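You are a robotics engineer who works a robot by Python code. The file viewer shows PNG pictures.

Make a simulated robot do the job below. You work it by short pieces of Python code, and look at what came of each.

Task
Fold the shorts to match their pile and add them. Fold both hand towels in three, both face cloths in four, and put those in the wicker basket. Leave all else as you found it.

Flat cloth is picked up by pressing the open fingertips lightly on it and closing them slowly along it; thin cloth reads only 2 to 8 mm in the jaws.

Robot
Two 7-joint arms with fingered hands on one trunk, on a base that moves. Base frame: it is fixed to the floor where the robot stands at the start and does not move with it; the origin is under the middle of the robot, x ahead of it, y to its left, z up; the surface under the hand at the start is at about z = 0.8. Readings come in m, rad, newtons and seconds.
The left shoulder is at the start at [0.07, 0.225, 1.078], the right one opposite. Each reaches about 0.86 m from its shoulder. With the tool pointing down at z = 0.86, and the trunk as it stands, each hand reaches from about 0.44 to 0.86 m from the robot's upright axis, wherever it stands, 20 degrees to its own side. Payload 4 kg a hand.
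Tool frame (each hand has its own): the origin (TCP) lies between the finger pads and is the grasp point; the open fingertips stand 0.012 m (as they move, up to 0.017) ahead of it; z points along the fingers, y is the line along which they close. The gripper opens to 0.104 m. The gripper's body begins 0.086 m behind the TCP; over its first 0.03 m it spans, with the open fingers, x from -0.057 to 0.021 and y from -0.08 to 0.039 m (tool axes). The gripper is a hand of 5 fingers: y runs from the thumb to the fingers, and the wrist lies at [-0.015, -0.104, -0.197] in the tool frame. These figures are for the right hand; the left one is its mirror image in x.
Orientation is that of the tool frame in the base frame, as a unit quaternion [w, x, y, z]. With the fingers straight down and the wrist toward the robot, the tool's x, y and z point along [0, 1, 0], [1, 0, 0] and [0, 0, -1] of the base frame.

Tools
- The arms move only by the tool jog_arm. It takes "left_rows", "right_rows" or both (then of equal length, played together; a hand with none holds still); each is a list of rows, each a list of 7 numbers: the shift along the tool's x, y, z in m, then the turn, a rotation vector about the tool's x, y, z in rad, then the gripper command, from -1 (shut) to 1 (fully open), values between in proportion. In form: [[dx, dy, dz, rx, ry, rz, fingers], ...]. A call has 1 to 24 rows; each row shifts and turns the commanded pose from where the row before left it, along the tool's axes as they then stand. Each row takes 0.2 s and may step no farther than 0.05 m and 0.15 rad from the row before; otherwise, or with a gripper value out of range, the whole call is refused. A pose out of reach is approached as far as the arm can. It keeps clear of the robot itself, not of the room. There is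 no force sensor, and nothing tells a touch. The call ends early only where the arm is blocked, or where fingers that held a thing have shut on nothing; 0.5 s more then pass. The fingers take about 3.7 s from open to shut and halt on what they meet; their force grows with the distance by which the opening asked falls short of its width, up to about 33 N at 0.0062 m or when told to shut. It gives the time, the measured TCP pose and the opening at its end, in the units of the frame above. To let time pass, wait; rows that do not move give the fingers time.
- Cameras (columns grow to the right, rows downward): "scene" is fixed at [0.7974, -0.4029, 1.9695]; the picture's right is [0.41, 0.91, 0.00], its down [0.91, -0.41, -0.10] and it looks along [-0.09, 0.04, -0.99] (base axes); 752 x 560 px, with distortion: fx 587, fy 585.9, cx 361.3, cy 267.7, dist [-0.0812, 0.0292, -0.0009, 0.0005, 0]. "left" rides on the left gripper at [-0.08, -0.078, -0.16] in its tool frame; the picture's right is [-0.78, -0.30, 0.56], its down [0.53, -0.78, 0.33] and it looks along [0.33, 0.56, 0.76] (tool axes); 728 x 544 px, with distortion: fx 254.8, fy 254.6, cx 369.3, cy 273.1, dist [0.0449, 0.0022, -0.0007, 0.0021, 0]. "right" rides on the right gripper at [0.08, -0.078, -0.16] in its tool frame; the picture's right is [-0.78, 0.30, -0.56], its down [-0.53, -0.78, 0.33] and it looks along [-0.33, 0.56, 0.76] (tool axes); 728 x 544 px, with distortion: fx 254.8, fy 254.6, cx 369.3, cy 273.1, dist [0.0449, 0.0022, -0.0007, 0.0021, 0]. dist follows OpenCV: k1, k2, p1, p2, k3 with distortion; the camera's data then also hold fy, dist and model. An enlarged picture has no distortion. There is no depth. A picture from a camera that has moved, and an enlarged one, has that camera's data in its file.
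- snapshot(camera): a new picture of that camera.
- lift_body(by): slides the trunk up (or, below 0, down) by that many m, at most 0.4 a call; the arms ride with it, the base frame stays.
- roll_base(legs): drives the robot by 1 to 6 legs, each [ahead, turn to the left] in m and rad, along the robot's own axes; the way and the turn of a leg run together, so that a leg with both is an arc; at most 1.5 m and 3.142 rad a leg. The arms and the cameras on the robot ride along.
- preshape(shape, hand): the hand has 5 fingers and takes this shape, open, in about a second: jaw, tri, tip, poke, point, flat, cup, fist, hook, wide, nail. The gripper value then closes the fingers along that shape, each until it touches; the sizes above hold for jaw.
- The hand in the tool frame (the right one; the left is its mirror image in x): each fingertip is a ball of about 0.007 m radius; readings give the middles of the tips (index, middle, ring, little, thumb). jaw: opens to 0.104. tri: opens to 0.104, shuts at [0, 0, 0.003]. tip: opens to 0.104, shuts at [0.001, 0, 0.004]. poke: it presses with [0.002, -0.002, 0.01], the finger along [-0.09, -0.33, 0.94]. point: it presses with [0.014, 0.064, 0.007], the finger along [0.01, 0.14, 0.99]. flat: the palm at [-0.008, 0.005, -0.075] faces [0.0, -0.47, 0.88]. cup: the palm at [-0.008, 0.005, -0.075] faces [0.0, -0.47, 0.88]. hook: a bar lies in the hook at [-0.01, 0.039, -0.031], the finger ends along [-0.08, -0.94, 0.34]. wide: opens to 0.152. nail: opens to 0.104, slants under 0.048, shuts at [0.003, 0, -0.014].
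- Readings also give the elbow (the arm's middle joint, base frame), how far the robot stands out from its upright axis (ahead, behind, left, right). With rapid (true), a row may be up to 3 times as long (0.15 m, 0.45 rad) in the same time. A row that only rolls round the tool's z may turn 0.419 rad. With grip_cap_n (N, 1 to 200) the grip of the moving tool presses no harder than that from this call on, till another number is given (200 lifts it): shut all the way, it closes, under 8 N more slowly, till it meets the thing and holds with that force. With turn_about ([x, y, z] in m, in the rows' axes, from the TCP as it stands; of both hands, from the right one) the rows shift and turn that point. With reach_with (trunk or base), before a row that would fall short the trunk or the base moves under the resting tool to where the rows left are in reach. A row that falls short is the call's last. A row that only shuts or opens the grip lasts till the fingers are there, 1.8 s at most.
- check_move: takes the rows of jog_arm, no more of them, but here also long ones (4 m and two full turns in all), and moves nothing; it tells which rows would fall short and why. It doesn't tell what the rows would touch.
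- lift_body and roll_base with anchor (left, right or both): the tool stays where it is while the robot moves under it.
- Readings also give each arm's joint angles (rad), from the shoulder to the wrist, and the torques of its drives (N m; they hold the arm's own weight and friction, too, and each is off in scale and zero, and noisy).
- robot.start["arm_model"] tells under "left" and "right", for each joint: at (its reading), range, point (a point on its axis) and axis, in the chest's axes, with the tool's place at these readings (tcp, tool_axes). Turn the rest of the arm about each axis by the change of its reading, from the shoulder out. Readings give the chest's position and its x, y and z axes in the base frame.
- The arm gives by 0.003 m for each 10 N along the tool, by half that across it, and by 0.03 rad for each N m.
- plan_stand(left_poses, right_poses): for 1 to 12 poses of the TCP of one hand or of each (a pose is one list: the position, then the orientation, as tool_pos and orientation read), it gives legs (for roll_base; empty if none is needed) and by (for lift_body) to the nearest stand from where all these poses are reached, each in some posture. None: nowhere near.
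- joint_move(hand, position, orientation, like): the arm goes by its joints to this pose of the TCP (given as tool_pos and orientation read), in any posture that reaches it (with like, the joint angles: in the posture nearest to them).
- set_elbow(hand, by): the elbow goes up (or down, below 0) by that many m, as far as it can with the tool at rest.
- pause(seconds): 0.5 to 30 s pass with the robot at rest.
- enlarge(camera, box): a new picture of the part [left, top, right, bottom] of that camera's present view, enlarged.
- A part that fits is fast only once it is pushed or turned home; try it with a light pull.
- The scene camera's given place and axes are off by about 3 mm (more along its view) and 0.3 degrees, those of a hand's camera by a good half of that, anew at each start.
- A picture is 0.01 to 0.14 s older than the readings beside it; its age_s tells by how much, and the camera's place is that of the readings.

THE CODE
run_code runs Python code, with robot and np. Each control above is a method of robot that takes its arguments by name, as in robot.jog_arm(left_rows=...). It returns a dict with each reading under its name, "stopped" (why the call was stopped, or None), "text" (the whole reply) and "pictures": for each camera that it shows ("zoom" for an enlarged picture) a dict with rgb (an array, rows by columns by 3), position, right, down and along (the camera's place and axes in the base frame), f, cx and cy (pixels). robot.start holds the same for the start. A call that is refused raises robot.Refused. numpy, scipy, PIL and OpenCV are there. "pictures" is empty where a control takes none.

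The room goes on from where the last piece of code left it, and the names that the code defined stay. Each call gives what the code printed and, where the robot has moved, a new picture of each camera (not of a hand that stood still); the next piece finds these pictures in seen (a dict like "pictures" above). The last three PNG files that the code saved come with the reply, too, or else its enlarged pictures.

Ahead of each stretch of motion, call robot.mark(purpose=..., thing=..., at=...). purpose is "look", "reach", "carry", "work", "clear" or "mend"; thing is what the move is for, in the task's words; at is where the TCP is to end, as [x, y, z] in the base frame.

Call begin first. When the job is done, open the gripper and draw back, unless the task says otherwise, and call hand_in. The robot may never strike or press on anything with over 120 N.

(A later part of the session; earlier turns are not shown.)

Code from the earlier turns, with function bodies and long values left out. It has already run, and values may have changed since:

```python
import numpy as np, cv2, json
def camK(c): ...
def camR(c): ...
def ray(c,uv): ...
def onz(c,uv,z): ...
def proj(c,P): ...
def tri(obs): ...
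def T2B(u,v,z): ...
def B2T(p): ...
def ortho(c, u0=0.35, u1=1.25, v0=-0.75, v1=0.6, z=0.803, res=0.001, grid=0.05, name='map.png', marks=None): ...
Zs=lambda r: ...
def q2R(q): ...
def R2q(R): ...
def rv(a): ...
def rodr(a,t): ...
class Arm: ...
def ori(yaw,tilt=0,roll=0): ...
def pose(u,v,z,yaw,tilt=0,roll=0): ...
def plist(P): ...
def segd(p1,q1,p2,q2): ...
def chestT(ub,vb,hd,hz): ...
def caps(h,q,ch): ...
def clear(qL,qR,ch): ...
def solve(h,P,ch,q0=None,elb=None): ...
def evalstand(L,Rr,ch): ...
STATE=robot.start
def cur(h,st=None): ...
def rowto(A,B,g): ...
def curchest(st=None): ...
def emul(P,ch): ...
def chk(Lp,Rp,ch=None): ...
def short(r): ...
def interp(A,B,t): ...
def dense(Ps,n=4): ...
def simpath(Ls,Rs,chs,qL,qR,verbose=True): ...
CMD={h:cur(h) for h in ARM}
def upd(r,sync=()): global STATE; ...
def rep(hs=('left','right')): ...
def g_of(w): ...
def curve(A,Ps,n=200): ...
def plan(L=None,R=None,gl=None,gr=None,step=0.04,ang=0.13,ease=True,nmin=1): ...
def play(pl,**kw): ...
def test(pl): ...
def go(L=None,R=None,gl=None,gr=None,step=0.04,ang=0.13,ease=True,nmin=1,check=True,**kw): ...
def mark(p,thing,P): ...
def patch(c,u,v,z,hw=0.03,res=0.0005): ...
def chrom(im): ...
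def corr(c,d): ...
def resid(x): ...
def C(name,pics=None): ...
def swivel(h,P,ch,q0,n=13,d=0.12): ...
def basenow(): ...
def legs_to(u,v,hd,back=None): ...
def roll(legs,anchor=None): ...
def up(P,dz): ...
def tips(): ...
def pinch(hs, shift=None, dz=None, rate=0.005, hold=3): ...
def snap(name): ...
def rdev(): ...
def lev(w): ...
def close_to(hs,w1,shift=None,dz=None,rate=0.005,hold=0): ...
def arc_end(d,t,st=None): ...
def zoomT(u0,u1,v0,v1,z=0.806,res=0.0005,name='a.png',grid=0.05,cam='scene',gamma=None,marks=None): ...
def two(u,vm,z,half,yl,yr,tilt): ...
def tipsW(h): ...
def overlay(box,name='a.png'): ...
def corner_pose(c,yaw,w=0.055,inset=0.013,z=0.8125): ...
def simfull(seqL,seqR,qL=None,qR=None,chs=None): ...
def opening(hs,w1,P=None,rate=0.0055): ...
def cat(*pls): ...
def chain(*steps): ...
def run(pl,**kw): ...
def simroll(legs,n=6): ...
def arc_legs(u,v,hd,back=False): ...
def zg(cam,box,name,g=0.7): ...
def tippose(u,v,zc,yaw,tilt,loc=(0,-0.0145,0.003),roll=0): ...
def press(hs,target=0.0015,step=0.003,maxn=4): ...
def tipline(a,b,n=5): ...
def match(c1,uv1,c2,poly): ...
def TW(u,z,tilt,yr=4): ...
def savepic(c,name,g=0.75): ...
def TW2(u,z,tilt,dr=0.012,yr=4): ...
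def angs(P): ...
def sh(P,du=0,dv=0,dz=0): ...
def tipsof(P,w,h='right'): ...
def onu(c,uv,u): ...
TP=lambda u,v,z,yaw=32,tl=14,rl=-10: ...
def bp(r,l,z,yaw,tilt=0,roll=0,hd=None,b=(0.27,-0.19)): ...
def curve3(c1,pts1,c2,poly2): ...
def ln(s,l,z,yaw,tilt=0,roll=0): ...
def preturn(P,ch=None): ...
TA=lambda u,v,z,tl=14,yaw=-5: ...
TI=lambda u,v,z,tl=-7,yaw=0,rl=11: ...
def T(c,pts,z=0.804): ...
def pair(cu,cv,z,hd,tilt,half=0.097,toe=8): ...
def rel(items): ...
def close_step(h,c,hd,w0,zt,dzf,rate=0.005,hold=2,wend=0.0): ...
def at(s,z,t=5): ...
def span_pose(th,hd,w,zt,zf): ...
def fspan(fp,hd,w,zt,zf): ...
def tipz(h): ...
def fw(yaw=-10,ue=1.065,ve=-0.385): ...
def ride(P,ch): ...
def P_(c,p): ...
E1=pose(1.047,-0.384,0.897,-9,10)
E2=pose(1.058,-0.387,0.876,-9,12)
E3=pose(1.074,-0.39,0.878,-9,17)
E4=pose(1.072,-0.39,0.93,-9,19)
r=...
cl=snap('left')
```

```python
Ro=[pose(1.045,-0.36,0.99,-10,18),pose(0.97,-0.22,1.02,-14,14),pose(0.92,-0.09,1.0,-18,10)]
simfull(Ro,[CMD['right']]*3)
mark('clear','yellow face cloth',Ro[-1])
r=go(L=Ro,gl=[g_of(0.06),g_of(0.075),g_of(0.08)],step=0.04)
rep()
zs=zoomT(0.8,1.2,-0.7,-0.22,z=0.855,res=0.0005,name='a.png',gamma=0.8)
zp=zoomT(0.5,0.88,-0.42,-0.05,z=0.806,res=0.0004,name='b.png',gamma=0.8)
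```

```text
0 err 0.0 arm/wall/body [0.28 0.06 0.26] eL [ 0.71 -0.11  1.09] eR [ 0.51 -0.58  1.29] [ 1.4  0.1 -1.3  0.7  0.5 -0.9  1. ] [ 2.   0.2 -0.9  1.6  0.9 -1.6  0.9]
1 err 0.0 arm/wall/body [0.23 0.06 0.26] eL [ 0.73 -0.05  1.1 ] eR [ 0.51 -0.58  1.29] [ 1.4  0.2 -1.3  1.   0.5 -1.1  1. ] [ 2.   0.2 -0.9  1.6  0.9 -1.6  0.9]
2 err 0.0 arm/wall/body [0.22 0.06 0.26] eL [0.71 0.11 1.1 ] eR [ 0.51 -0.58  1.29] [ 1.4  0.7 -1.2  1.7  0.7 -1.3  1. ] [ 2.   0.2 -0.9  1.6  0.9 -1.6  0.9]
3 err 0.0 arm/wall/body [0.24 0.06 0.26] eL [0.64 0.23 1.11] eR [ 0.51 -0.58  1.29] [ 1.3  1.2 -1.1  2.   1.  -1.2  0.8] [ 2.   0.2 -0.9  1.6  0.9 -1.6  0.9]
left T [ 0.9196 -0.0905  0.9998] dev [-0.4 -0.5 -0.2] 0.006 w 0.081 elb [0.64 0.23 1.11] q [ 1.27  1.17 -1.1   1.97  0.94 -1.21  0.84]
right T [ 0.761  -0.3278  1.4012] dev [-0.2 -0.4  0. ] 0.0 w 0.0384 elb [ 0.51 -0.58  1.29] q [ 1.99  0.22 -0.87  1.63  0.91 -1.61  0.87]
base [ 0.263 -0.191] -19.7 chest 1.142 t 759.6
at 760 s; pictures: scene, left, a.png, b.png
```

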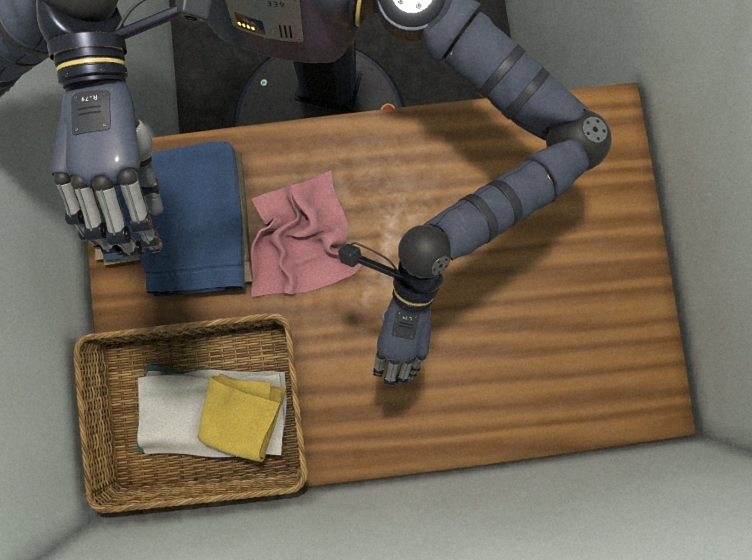

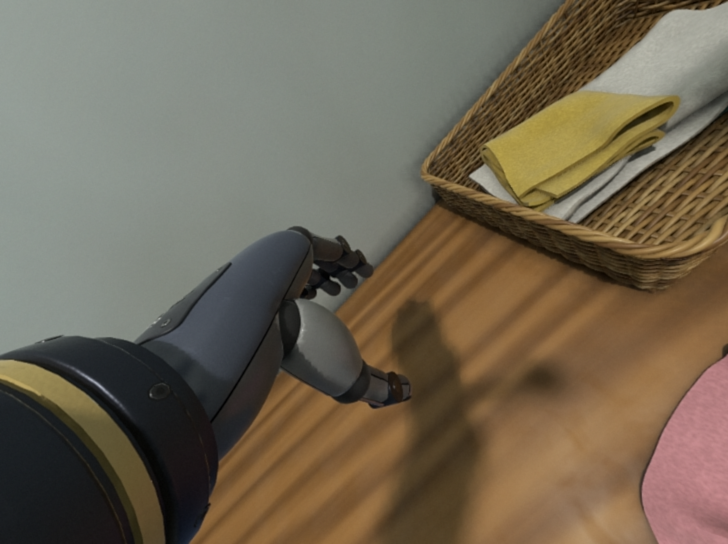

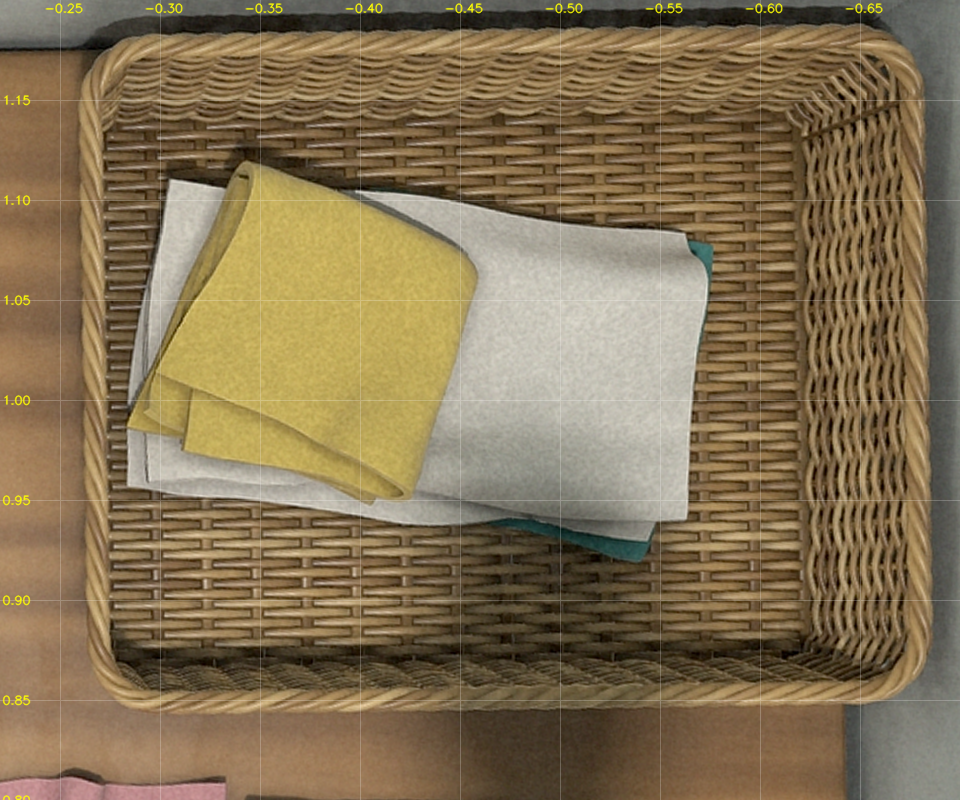

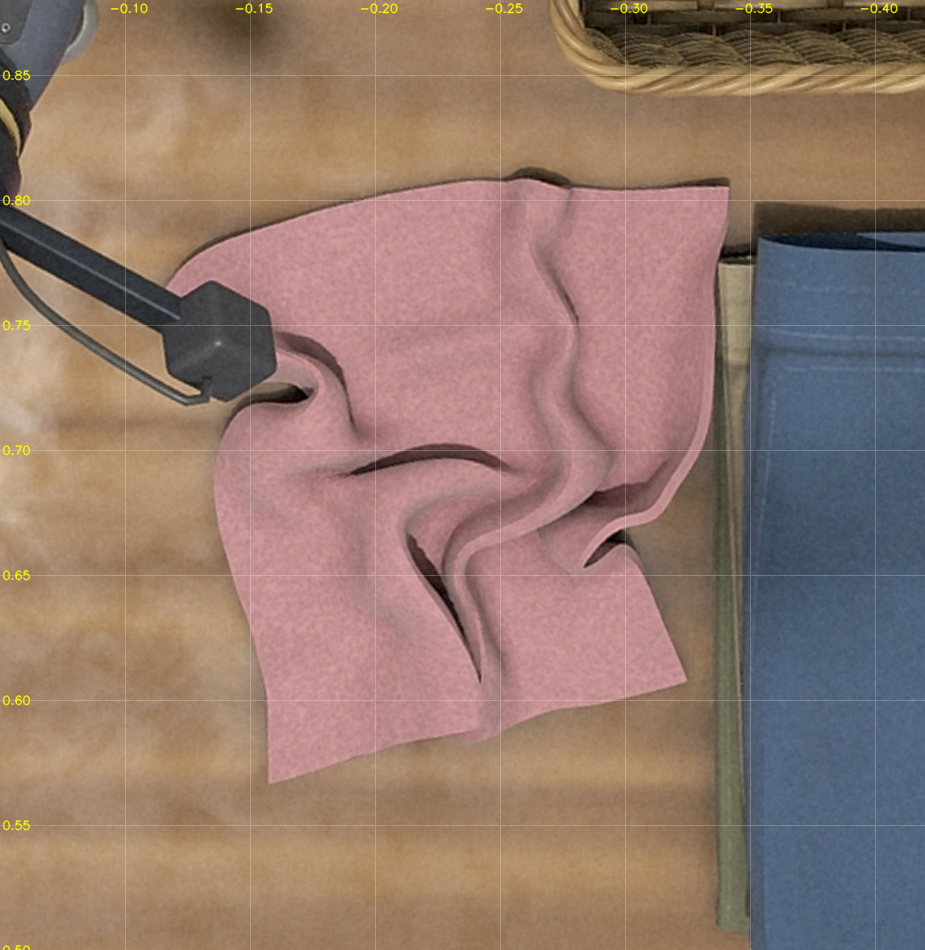

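```python
ch=chestT(0.263,-0.191,1.0,1.142)
def th(u,v,yaw,z=0.8088,tilt=14,w=0.08): return tippose(u,v,z,yaw,tilt,loc=(0,-(w/2+.008),.003))
L0=ride(CMD['left'],ch);R0=ride(CMD['right'],ch)
Lw=[th(0.775,-0.06,-20,0.90),th(0.763,-0.138,-24,0.84),th(0.763,-0.138,-24),th(0.785,-0.045,-18),th(0.86,0.02,-12),th(0.955,0.05,-8)]
Rw=[pose(0.80,-0.27,1.25,10,28),pose(0.82,-0.38,1.10,6,20)]; Rw+= [Rw[-1]]*4
qL=np.array(STATE['left_joint angles']);qR=np.array(STATE['right_joint angles'])
simpath([L0]+Lw,[R0]+Rw,[ch]*7,qL,qR)
simroll([[0,0.36]])
```

```text
0 err 0.0 arm/wall/body [0.3  0.12 0.26] eL [0.47 0.33 1.11] eR [ 0.63 -0.47  1.29] [ 1.3  1.2 -1.1  2.   0.9 -1.2  0.8] [ 2.   0.2 -0.9  1.6  0.9 -1.6  0.9]
1 err 0.0 arm/wall/body [0.25 0.07 0.25] eL [0.55 0.27 1.05] eR [ 0.62 -0.57  1.2 ] [ 1.1  0.8 -1.3  2.1  0.6 -1.1  0.9] [ 1.7  0.6 -0.9  2.   0.9 -1.7  1. ]
2 err 0.0 arm/wall/body [ 0.22 -0.03  0.25] eL [0.57 0.21 1.  ] eR [ 0.55 -0.67  1.11] [ 1.   0.6 -1.3  2.   0.4 -1.1  1. ] [ 1.3  0.9 -0.9  2.2  0.9 -1.5  0.9]
3 err 0.0 arm/wall/body [ 0.22 -0.03  0.25] eL [0.56 0.21 0.99] eR [ 0.55 -0.67  1.11] [ 1.   0.6 -1.4  1.9  0.3 -1.1  1. ] [ 1.3  0.9 -0.9  2.2  0.9 -1.5  0.9]
4 err 0.0 arm/wall/body [ 0.25 -0.03  0.25] eL [0.53 0.26 1.01] eR [ 0.55 -0.67  1.11] [ 1.   0.8 -1.3  1.9  0.4 -0.9  1. ] [ 1.3  0.9 -0.9  2.2  0.9 -1.5  0.9]
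5 err 0.0 arm/wall/body [ 0.3  -0.03  0.27] eL [0.54 0.27 1.03] eR [ 0.55 -0.67  1.11] [ 1.   0.8 -1.3  1.7  0.5 -0.8  0.9] [ 1.3  0.9 -0.9  2.2  0.9 -1.5  0.9]
6 err 0.0 arm/wall/body [ 0.34 -0.03  0.27] eL [0.58 0.22 1.04] eR [ 0.55 -0.67  1.11] [ 1.2  0.6 -1.3  1.2  0.8 -0.7  0.7] [ 1.3  0.9 -0.9  2.2  0.9 -1.5  0.9]
end [ 0.263 -0.191  0.954] {'left_tool_pos': [-0.05, 0.13, 0.91], 'right_tool_pos': [-0.3, -0.14, 0.78], 'left_elbow': [0.25, 0.34, 0.62], 'right_elbow': [-0.56, -0.47, 0.63]}
at 760 s; pictures: none, as the robot has not moved
```

```python
for Rwait in [pose(0.88,-0.27,1.10,12,14),pose(0.90,-0.30,1.12,5,18),pose(0.85,-0.24,1.15,8,20)]:
    Rw=[interp(R0,Rwait,0.45),Rwait,Rwait]
    simpath([L0]+Lw[:3],[R0]+Rw,[ch]*4,qL,qR);print()
```

```text
0 err 0.0 arm/wall/body [0.3  0.12 0.26] eL [0.47 0.33 1.11] eR [ 0.63 -0.47  1.29] [ 1.3  1.2 -1.1  2.   0.9 -1.2  0.8] [ 2.   0.2 -0.9  1.6  0.9 -1.6  0.9]
1 err 0.0 arm/wall/body [0.24 0.12 0.26] eL [0.55 0.27 1.05] eR [ 0.64 -0.52  1.21] [ 1.1  0.8 -1.3  2.1  0.6 -1.1  0.9] [ 1.7  0.4 -0.9  1.8  0.9 -1.6  0.9]
2 err 0.0 arm/wall/body [0.19 0.07 0.25] eL [0.57 0.21 1.  ] eR [ 0.63 -0.57  1.12] [ 1.   0.6 -1.3  2.   0.4 -1.1  1. ] [ 1.5  0.6 -1.   1.8  0.9 -1.5  0.9]
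3 err 0.0 arm/wall/body [0.19 0.07 0.25] eL [0.56 0.21 0.99] eR [ 0.63 -0.57  1.12] [ 1.   0.6 -1.4  1.9  0.3 -1.1  1. ] [ 1.5  0.6 -1.   1.8  0.9 -1.5  0.9]

0 err 0.0 arm/wall/body [0.3  0.12 0.26] eL [0.47 0.33 1.11] eR [ 0.63 -0.47  1.29] [ 1.3  1.2 -1.1  2.   0.9 -1.2  0.8] [ 2.   0.2 -0.9  1.6  0.9 -1.6  0.9]
1 err 0.0 arm/wall/body [0.26 0.12 0.26] eL [0.55 0.27 1.05] eR [ 0.64 -0.53  1.21] [ 1.1  0.8 -1.3  2.1  0.6 -1.1  0.9] [ 1.8  0.4 -0.9  1.8  0.9 -1.6  0.9]
2 err 0.0 arm/wall/body [0.22 0.06 0.25] eL [0.57 0.21 1.  ] eR [ 0.62 -0.58  1.13] [ 1.   0.6 -1.3  2.   0.4 -1.1  1. ] [ 1.5  0.6 -1.   1.8  0.8 -1.5  0.9]
3 err 0.0 arm/wall/body [0.22 0.06 0.25] eL [0.56 0.21 0.99] eR [ 0.62 -0.58  1.13] [ 1.   0.6 -1.4  1.9  0.3 -1.1  1. ] [ 1.5  0.6 -1.   1.8  0.8 -1.5  0.9]

0 err 0.0 arm/wall/body [0.3  0.12 0.26] eL [0.47 0.33 1.11] eR [ 0.63 -0.47  1.29] [ 1.3  1.2 -1.1  2.   0.9 -1.2  0.8] [ 2.   0.2 -0.9  1.6  0.9 -1.6  0.9]
1 err 0.0 arm/wall/body [0.25 0.13 0.26] eL [0.55 0.27 1.05] eR [ 0.64 -0.51  1.23] [ 1.1  0.8 -1.3  2.1  0.6 -1.1  0.9] [ 1.8  0.3 -0.9  1.8  0.9 -1.7  1. ]
2 err 0.0 arm/wall/body [0.2  0.09 0.25] eL [0.57 0.21 1.  ] eR [ 0.64 -0.55  1.15] [ 1.   0.6 -1.3  2.   0.4 -1.1  1. ] [ 1.6  0.5 -1.1  1.9  0.8 -1.6  1. ]
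3 err 0.0 arm/wall/body [0.21 0.09 0.25] eL [0.56 0.21 0.99] eR [ 0.64 -0.55  1.15] [ 1.   0.6 -1.4  1.9  0.3 -1.1  1. ] [ 1.6  0.5 -1.1  1.9  0.8 -1.6  1. ]
at 760 s; pictures: none, as the robot has not moved
```

```python
mark('reach','pink face cloth',Lw[2])
r=roll([[0,0.36]])
Rwait=pose(0.88,-0.27,1.10,12,14)
Lw[1]=th(0.763,-0.138,-24,0.835)
r=go(L=Lw[:2],R=[interp(CMD['right'],Rwait,0.55),Rwait],step=0.04)
rep(); print(tipz('left'))
zl=zg('left',[300,250,640,544],'a.png')
zp=zoomT(0.5,0.88,-0.42,-0.05,z=0.806,res=0.0005,name='b.png',gamma=0.8)
```

```text
left T [0.8402 0.137  1.0002] dev [0. 0. 0.] 0.0 w 0.081 elb [0.47 0.33 1.11] q [ 1.28  1.17 -1.1   1.97  0.94 -1.22  0.84]
right T [ 0.7772 -0.1414  1.401 ] dev [0. 0. 0.] 0.0 w 0.0384 elb [ 0.63 -0.47  1.29] q [ 1.99  0.22 -0.87  1.63  0.91 -1.61  0.87]
base [ 0.267 -0.188] 1.3 chest 1.142 t 761.5
left T [ 0.8046 -0.1573  0.8491] dev [-0.3 -0.6 -0.4] 0.005 w 0.081 elb [0.57 0.21 1.  ] q [ 1.02  0.6  -1.34  1.98  0.4  -1.11  1.02]
right T [ 0.8801 -0.2709  1.0991] dev [ 0.1 -0.9 -0.9] 0.004 w 0.0384 elb [ 0.63 -0.57  1.12] q [ 1.46  0.56 -1.03  1.81  0.86 -1.51  0.86]
base [ 0.267 -0.188] 1.3 chest 1.141 t 764.1
[[0.8442, -0.1821, 0.8564], [0.8524, -0.1651, 0.8562], [0.8582, -0.1511, 0.8587], [0.7625, -0.138, 0.8346]]
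at 764 s; pictures: scene, right, left, a.png, b.png
```

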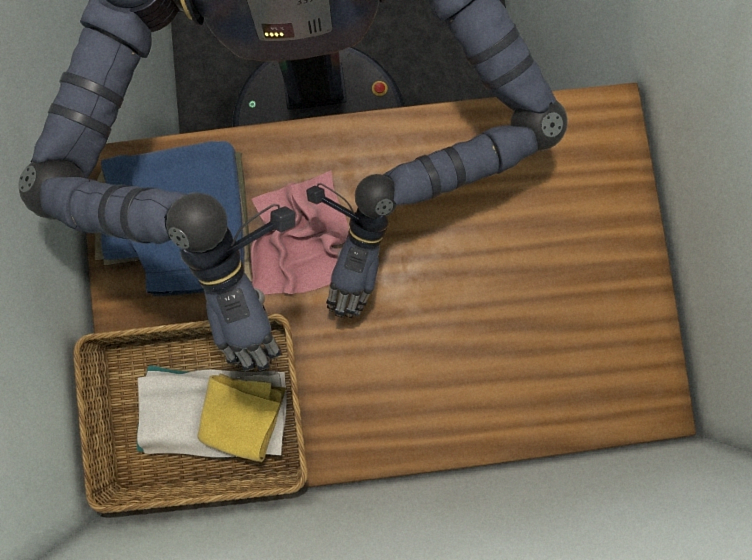

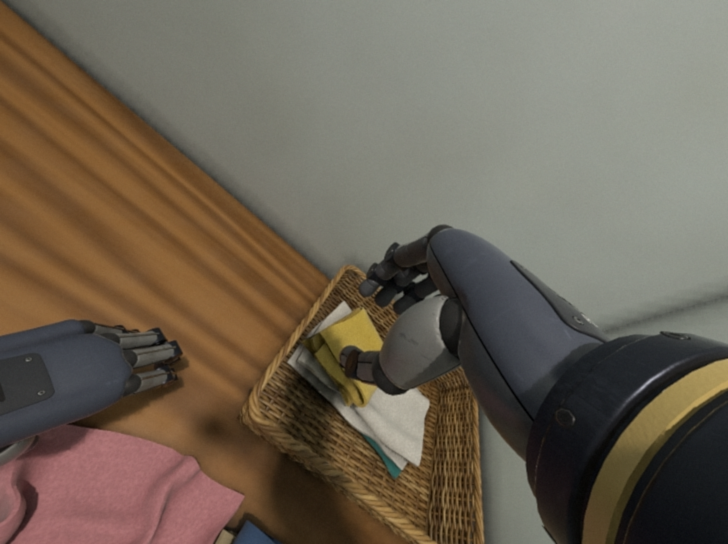

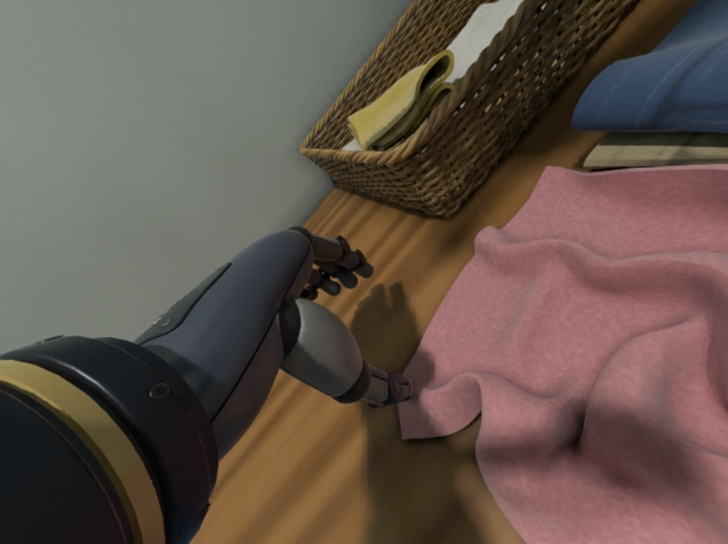

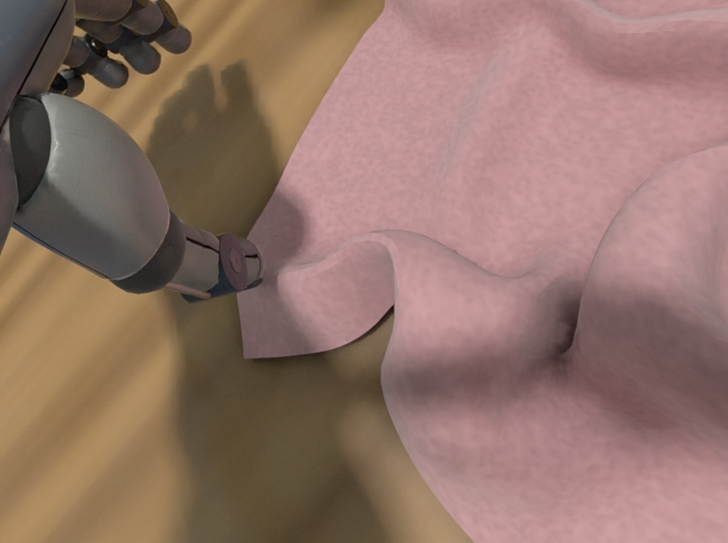

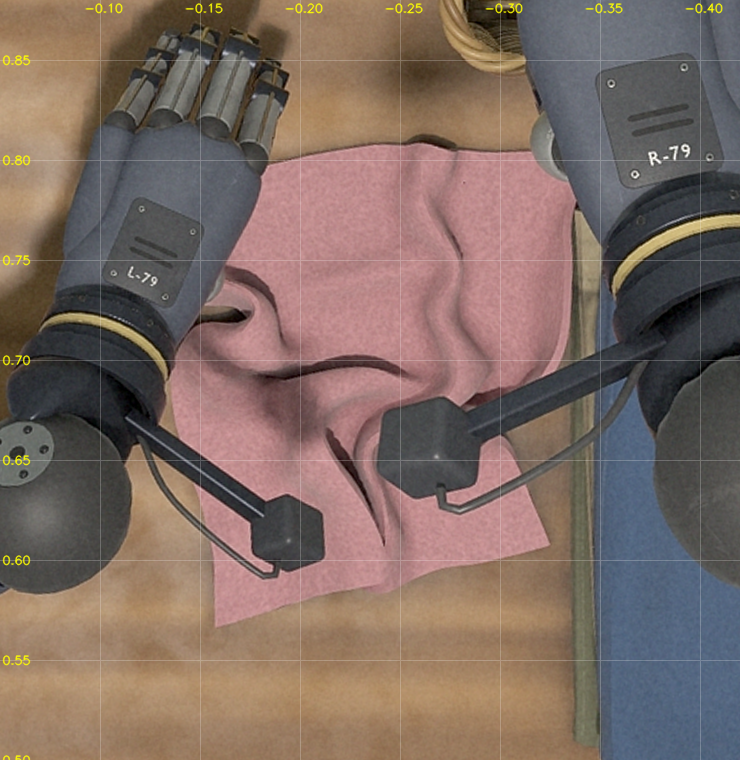

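```python
print(T(zl,[(245,358),(300,345),(270,300)],0.803), proj(zl,[T2B(0.763,-0.138,0.803),T2B(0.76,-0.132,0.803)]))
Pd=th(0.761,-0.134,-24)
r=go(L=[Pd],step=0.013)
print(press(['left'],0.0012),tipz('left')[-1])
zc=B2T(CMD['left'][0]+CMD['left'][1]@np.array([0,-0.048,0.003]))[2]; print(zc)
Dg=[th(0.775,-0.06,-20,zc),th(0.84,0.015,-13,zc),th(0.95,0.06,-8,zc)]
mark('work','pink face cloth',Dg[-1])
r=go(L=Dg,step=0.022)
rep(('left',));print(tipz('left')[-1])
zp=zoomT(0.6,1.1,-0.32,0.2,z=0.806,res=0.0006,name='b.png',gamma=0.8)
```

```text
[[0.754, -0.107], [0.743, -0.127], [0.762, -0.128]] [[284.3584927  277.54036785]
 [278.99958311 295.58179185]]
{'left': np.float64(0.0022)} [0.7619, -0.1358, 0.8104]
0.8088
left T [0.9949 0.0536 0.825 ] dev [-0.5  0.   1.7] 0.007 w 0.0789 elb [0.58 0.23 1.04] q [ 1.15  0.67 -1.32  1.25  0.76 -0.66  0.67]
base [ 0.267 -0.188] 1.3 chest 1.143 t 768.6
[0.9506, 0.0597, 0.81]
at 769 s; pictures: scene, left, b.png
```

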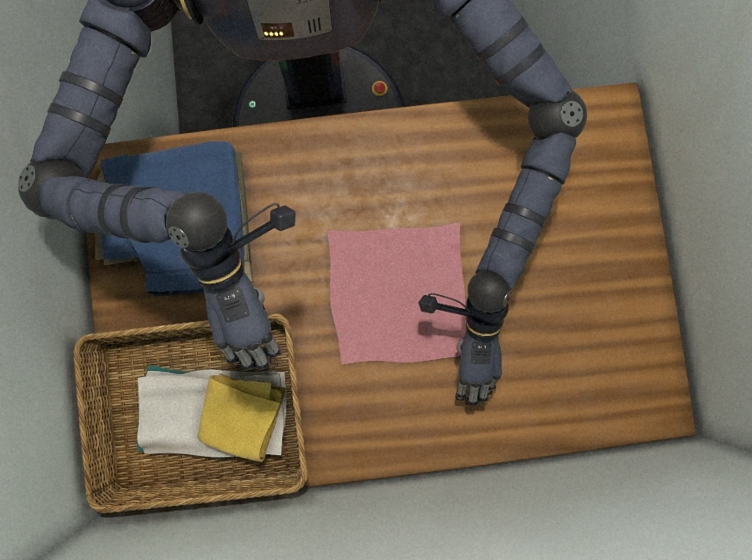

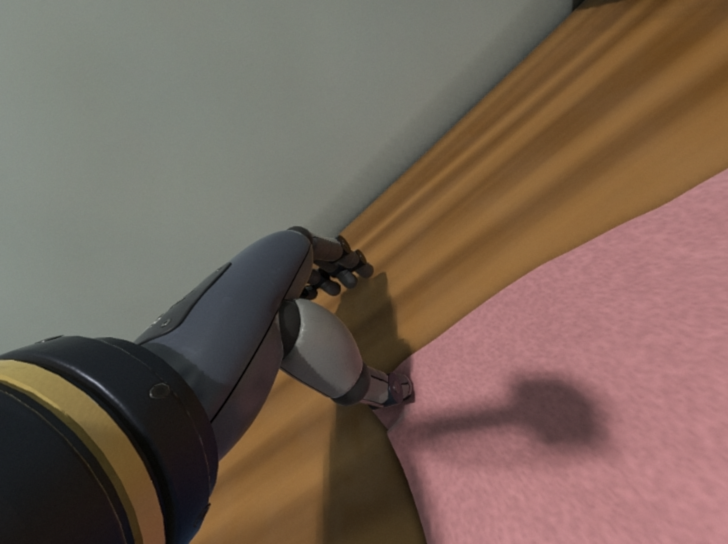

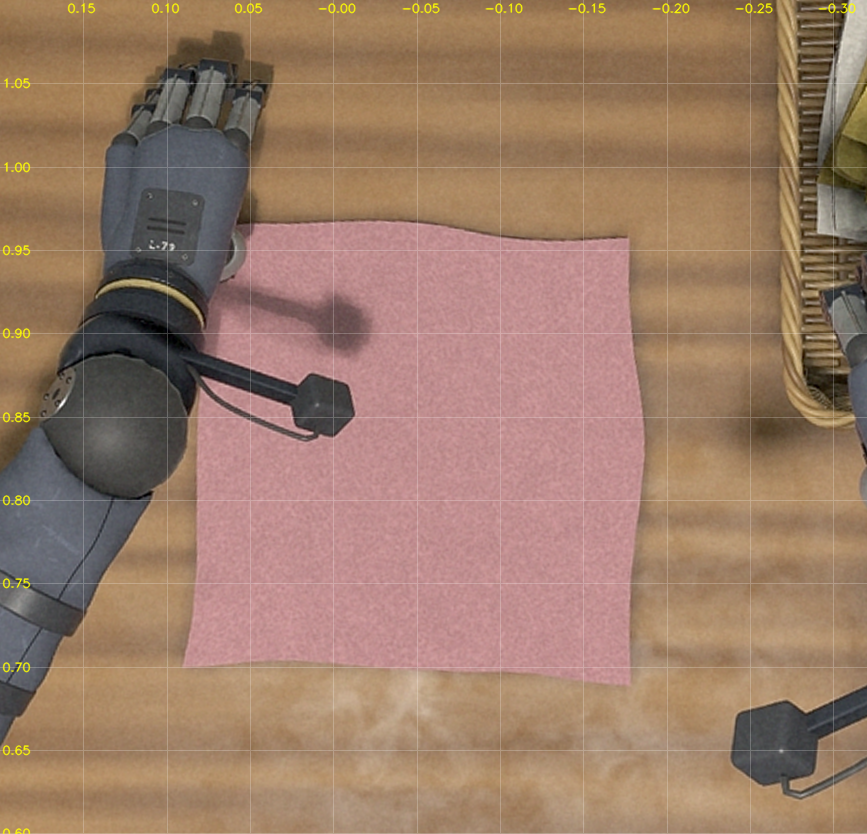

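```python
cu,cv,hd=0.830,-0.047,-2.5; w=0.08
f=np.array([np.cos(np.radians(hd)),np.sin(np.radians(hd))]); e=np.array([0.85,cv+(0.85-cu)*f[1]/f[0]])
PP=lambda c,z,t: pair(c[0],c[1],z,hd,t,half=0.103,toe=8)
c=np.array([cu,cv])
App=[PP(c,0.84,lev(w)+2),PP(c,0.8128,lev(w)+0.5)]
Fold=[PP(c+0.015*f,0.88,10),PP(e+0.07*f,0.945,20),PP(e+0.105*f,0.935,24),PP(e+0.085*f,0.895,33),PP(e+0.04*f,0.858,38),PP(e,0.833,42)]
Out=[PP(e-0.015*f,0.833,42),PP(e-0.08*f,0.836,42),PP(e-0.08*f,0.90,36)]
L1=[up(CMD['left'],0.025),pose(0.89,0.056,0.865,-10,8)]; R1=[pose(0.865,-0.23,1.04,10,11),pose(0.835,-0.165,0.92,7,6)]
allp=App+Fold+Out
qa,qb=simfull(L1+[p[0] for p in allp],R1+[p[1] for p in allp])
```

```text
0 err 0.0 arm/wall/body [0.26 0.07 0.3 ] eL [0.58 0.23 1.03] eR [ 0.63 -0.57  1.12] [ 1.1  0.7 -1.3  1.2  0.7 -0.7  0.7] [ 1.5  0.6 -1.   1.8  0.9 -1.5  0.9]
1 err 0.0 arm/wall/body [0.19 0.08 0.29] eL [0.58 0.24 1.04] eR [ 0.64 -0.54  1.09] [ 1.2  0.7 -1.3  1.3  0.8 -0.7  0.7] [ 1.4  0.5 -1.1  1.8  0.8 -1.6  1. ]
2 err 0.0 arm/wall/body [0.07 0.11 0.27] eL [0.53 0.29 1.06] eR [ 0.64 -0.49  1.04] [ 1.2  0.9 -1.3  1.7  0.8 -0.9  0.8] [ 1.2  0.3 -1.3  1.8  0.6 -1.6  1.2]
3 err 0.0 arm/wall/body [0.02 0.15 0.25] eL [0.5  0.31 1.06] eR [ 0.63 -0.48  1.  ] [ 1.1  1.  -1.3  1.9  0.8 -1.   0.8] [ 1.1  0.3 -1.4  1.7  0.5 -1.5  1.3]
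4 err 0.0 arm/wall/body [0.02 0.15 0.25] eL [0.51 0.3  1.05] eR [ 0.63 -0.47  0.99] [ 1.1  1.  -1.4  1.8  0.8 -0.9  0.8] [ 1.1  0.3 -1.4  1.7  0.5 -1.4  1.3]
5 err 0.0 arm/wall/body [0.02 0.14 0.25] eL [0.5  0.31 1.07] eR [ 0.64 -0.48  1.02] [ 1.1  1.  -1.3  1.9  0.7 -0.9  0.9] [ 1.2  0.3 -1.4  1.8  0.4 -1.5  1.3]
6 err 0.0 arm/wall/body [0.03 0.15 0.26] eL [0.53 0.3  1.07] eR [ 0.65 -0.47  1.05] [ 1.2  0.9 -1.2  1.8  0.7 -0.9  0.8] [ 1.3  0.3 -1.3  1.6  0.3 -1.4  1.2]
7 err 0.0 arm/wall/body [0.03 0.16 0.28] eL [0.54 0.28 1.06] eR [ 0.65 -0.47  1.04] [ 1.2  0.9 -1.2  1.6  0.6 -0.7  0.8] [ 1.2  0.3 -1.3  1.5  0.3 -1.2  1.2]
8 err 0.0 arm/wall/body [0.04 0.16 0.27] eL [0.51 0.29 1.02] eR [ 0.63 -0.48  1.01] [ 0.9  0.9 -1.1  1.7  0.2 -0.6  1.1] [ 1.1  0.3 -1.4  1.6 -0.  -1.2  1.4]
9 err 0.0 arm/wall/body [0.04 0.15 0.23] eL [0.46 0.3  0.98] eR [ 0.61 -0.49  0.97] [ 0.6  0.9 -1.   1.8 -0.2 -0.6  1.3] [ 1.   0.3 -1.5  1.7 -0.3 -1.3  1.5]
10 err 0.0 arm/wall/body [0.04 0.15 0.2 ] eL [0.41 0.3  0.96] eR [ 0.6  -0.49  0.95] [ 0.4  1.  -0.9  1.9 -0.5 -0.6  1.5] [ 0.9  0.3 -1.6  1.8 -0.5 -1.4  1.6]
11 err 0.0 arm/wall/body [0.04 0.15 0.19] eL [0.4  0.31 0.96] eR [ 0.59 -0.49  0.94] [ 0.3  1.  -0.8  2.  -0.5 -0.6  1.5] [ 0.9  0.3 -1.6  1.8 -0.5 -1.4  1.6]
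12 err 0.0 arm/wall/body [0.04 0.13 0.14] eL [0.36 0.33 0.99] eR [ 0.58 -0.49  0.93] [ 0.1  1.1 -0.8  2.1 -0.7 -0.7  1.6] [ 0.8  0.3 -1.6  2.  -0.6 -1.6  1.6]
13 err 0.0 arm/wall/body [0.04 0.11 0.14] eL [0.38 0.35 1.03] eR [ 0.6  -0.49  0.95] [ 0.4  1.2 -0.8  2.3 -0.2 -0.8  1.4] [ 0.9  0.3 -1.5  2.1 -0.3 -1.7  1.4]
at 769 s; pictures: none, as the robot has not moved
```

```python
e=np.array([0.86,cv+(0.86-cu)*f[1]/f[0]])
Fold=[PP(c+0.02*f,0.88,10),PP(e+0.065*f,0.945,20),PP(e+0.105*f,0.935,24),PP(e+0.085*f,0.895,33),PP(e+0.04*f,0.858,38),PP(e,0.833,42)]
Out=[PP(e-0.015*f,0.833,42),PP(e-0.08*f,0.836,42),PP(e-0.08*f,0.90,36)]
robot.mark(purpose='reach',thing='pink face cloth',at=[float(x) for x in App[1][0][0]])
r=go(L=L1+[App[0][0],App[1][0]],R=R1+[App[0][1],App[1][1]],gl=g_of(w),gr=[g_of(0.055),g_of(0.075),g_of(w),g_of(w)],step=[0.04,0.04,0.03,0.013],grip_cap_n=12)
print(r.get('stopped'))
print(press(['left','right'],0.0016)); print(tipz('left')); print(tipz('right')); rep()
zp=zoomT(0.6,1.1,-0.32,0.2,z=0.806,res=0.0006,name='b.png',gamma=0.8)
```

```text
None
{'left': np.float64(0.0025), 'right': np.float64(0.0024)}
[[0.8791, 0.04, 0.8126], [0.883, 0.0584, 0.8122], [0.886, 0.0744, 0.8155], [0.788, 0.0645, 0.8097]]
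[[0.8711, -0.1387, 0.8124], [0.8733, -0.1557, 0.813], [0.8755, -0.173, 0.8166], [0.7784, -0.154, 0.8107]]
left T [0.8343 0.0549 0.8153] dev [-0.2 -1.   2.5] 0.004 w 0.0837 elb [0.51 0.3  1.05] q [ 1.1   0.98 -1.38  1.83  0.79 -0.93  0.83]
right T [ 0.8256 -0.1491  0.8152] dev [0.1 0.8 2.4] 0.005 w 0.081 elb [ 0.63 -0.47  1.  ] q [ 1.09  0.26 -1.39  1.64  0.47 -1.43  1.27]
base [ 0.267 -0.188] 1.3 chest 1.142 t 771.5
at 771 s; pictures: scene, right, left, b.png
```

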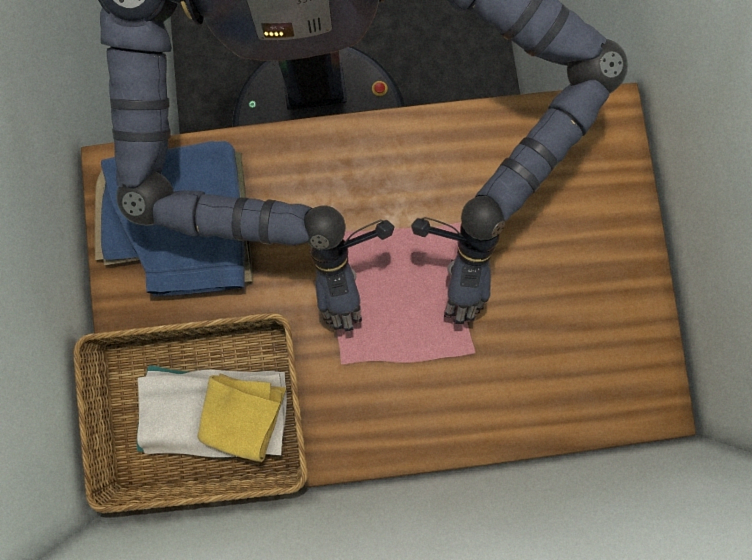

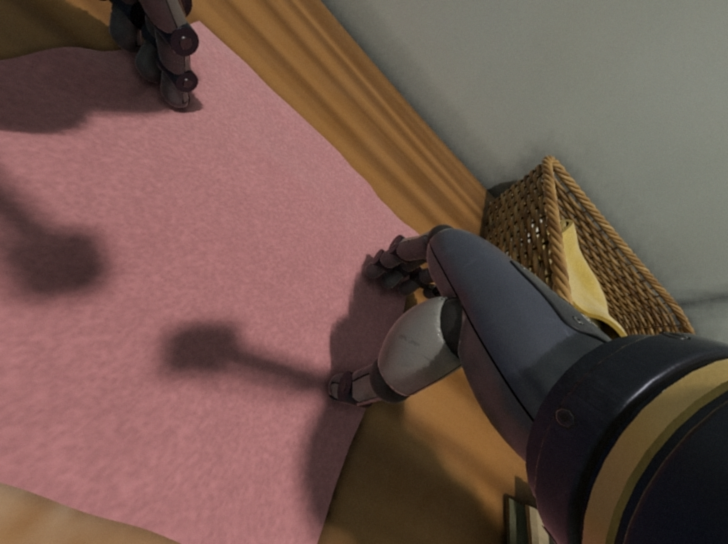

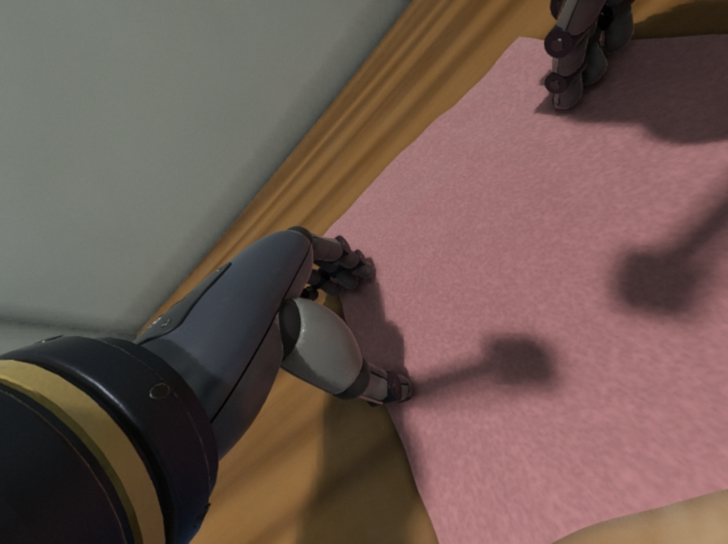

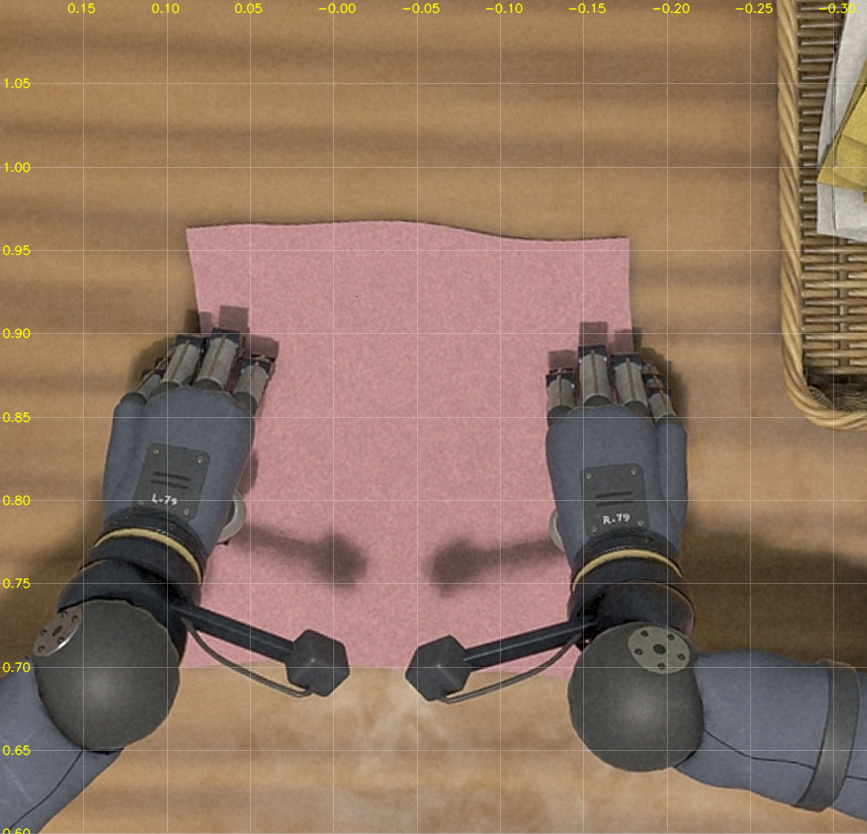

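```python
Q=PP(c,0.8122,lev(w)-0.8)
robot.mark(purpose='work',thing='pink face cloth',at=[float(x) for x in Fold[-1][0][0]])
r=go(L=[Q[0]],R=[Q[1]],step=0.01)
print(tipz('left')); print(tipz('right'))
r=close_to(['left','right'],0,hold=3)
print(r.get('stopped')); print(tipz('left')); print(tipz('right')); rep()
zp=zoomT(0.6,1.1,-0.32,0.2,z=0.806,res=0.0006,name='b.png',gamma=0.8)
```

```text
[[0.8705, 0.0422, 0.8109], [0.8764, 0.0576, 0.8106], [0.8781, 0.0749, 0.8152], [0.7996, 0.0607, 0.8112]]
[[0.872, -0.1396, 0.8117], [0.8728, -0.1559, 0.8121], [0.8753, -0.1732, 0.8152], [0.7772, -0.1534, 0.8107]]
None
[[0.8471, 0.0457, 0.8107], [0.8488, 0.0631, 0.8106], [0.847, 0.0812, 0.814], [0.8285, 0.0553, 0.8123]]
[[0.8393, -0.1412, 0.8118], [0.8406, -0.1577, 0.8122], [0.8397, -0.1758, 0.814], [0.8178, -0.1477, 0.8128]]
left T [0.835  0.0547 0.8138] dev [ 0.5 -1.2  1.6] 0.002 w 0.0129 elb [0.5  0.3  1.05] q [ 1.08  0.99 -1.37  1.84  0.74 -0.91  0.86]
right T [ 0.8248 -0.149   0.8138] dev [-0.7  0.9  1.6] 0.004 w 0.0175 elb [ 0.63 -0.48  0.99] q [ 1.08  0.26 -1.4   1.66  0.43 -1.42  1.29]
base [ 0.267 -0.188] 1.3 chest 1.141 t 776.3
at 776 s; pictures: scene, right, left, b.png
```

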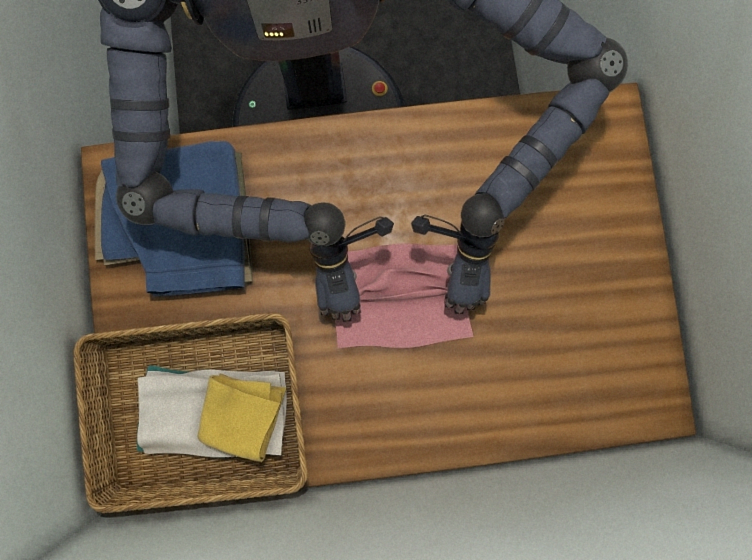

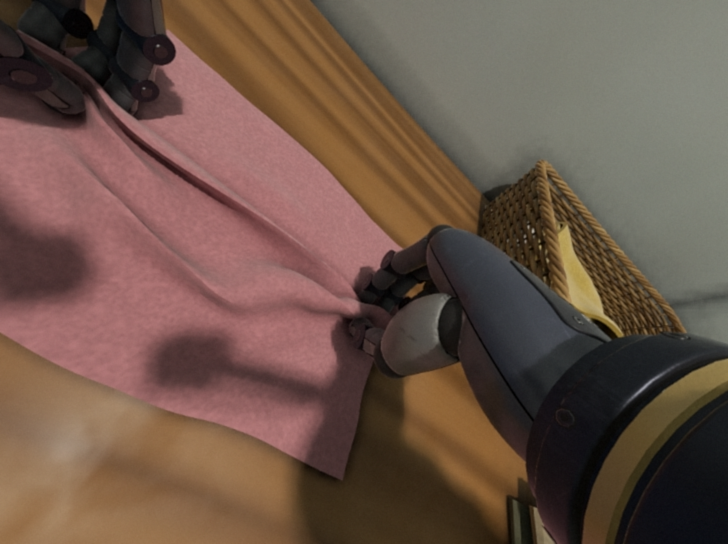

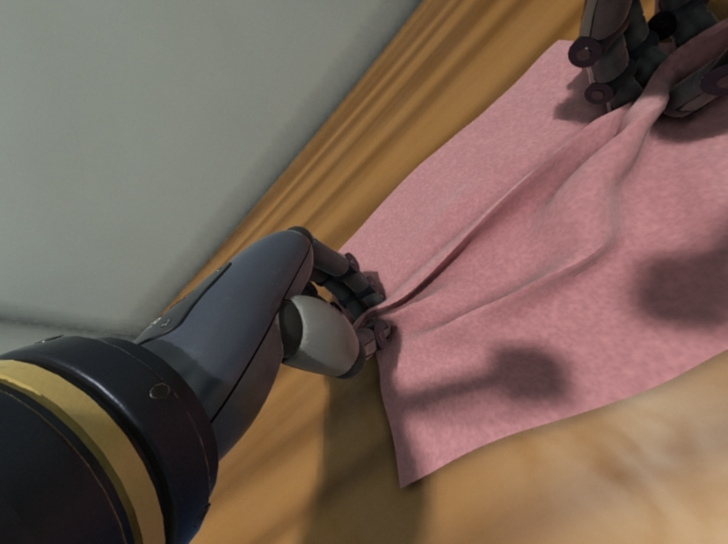

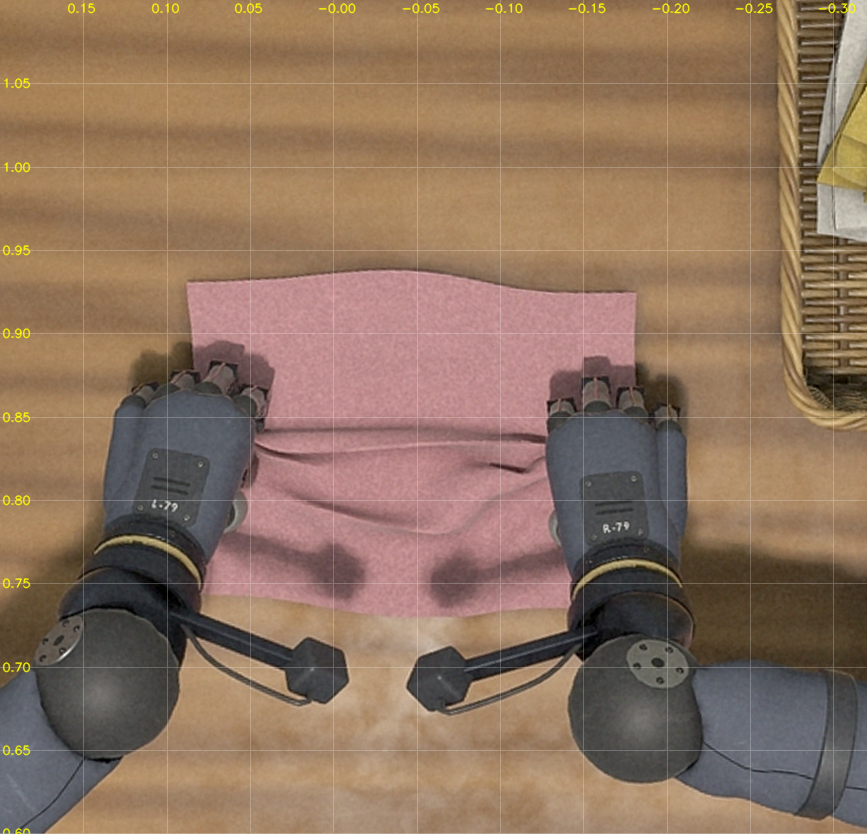

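```python
r=go(L=[p[0] for p in Fold[:3]],R=[p[1] for p in Fold[:3]],step=0.024)
print(r.get('stopped')); rep()
zl=zg('left',[300,0,728,440],'a.png'); zr=zg('right',[0,0,428,440],'b.png')
```

```text
None
left T [0.9694 0.0488 0.9351] dev [ 0.1 -1.2  0.1] 0.008 w 0.0117 elb [0.55 0.27 1.06] q [ 1.2   0.85 -1.25  1.59  0.66 -0.73  0.78]
right T [ 0.9602 -0.1559  0.935 ] dev [-0.2 -0.1  0. ] 0.003 w 0.0145 elb [ 0.65 -0.47  1.04] q [ 1.25  0.23 -1.33  1.45  0.27 -1.21  1.21]
base [ 0.267 -0.188] 1.3 chest 1.143 t 778.9
at 780 s; pictures: scene, right, left, a.png, b.png
```

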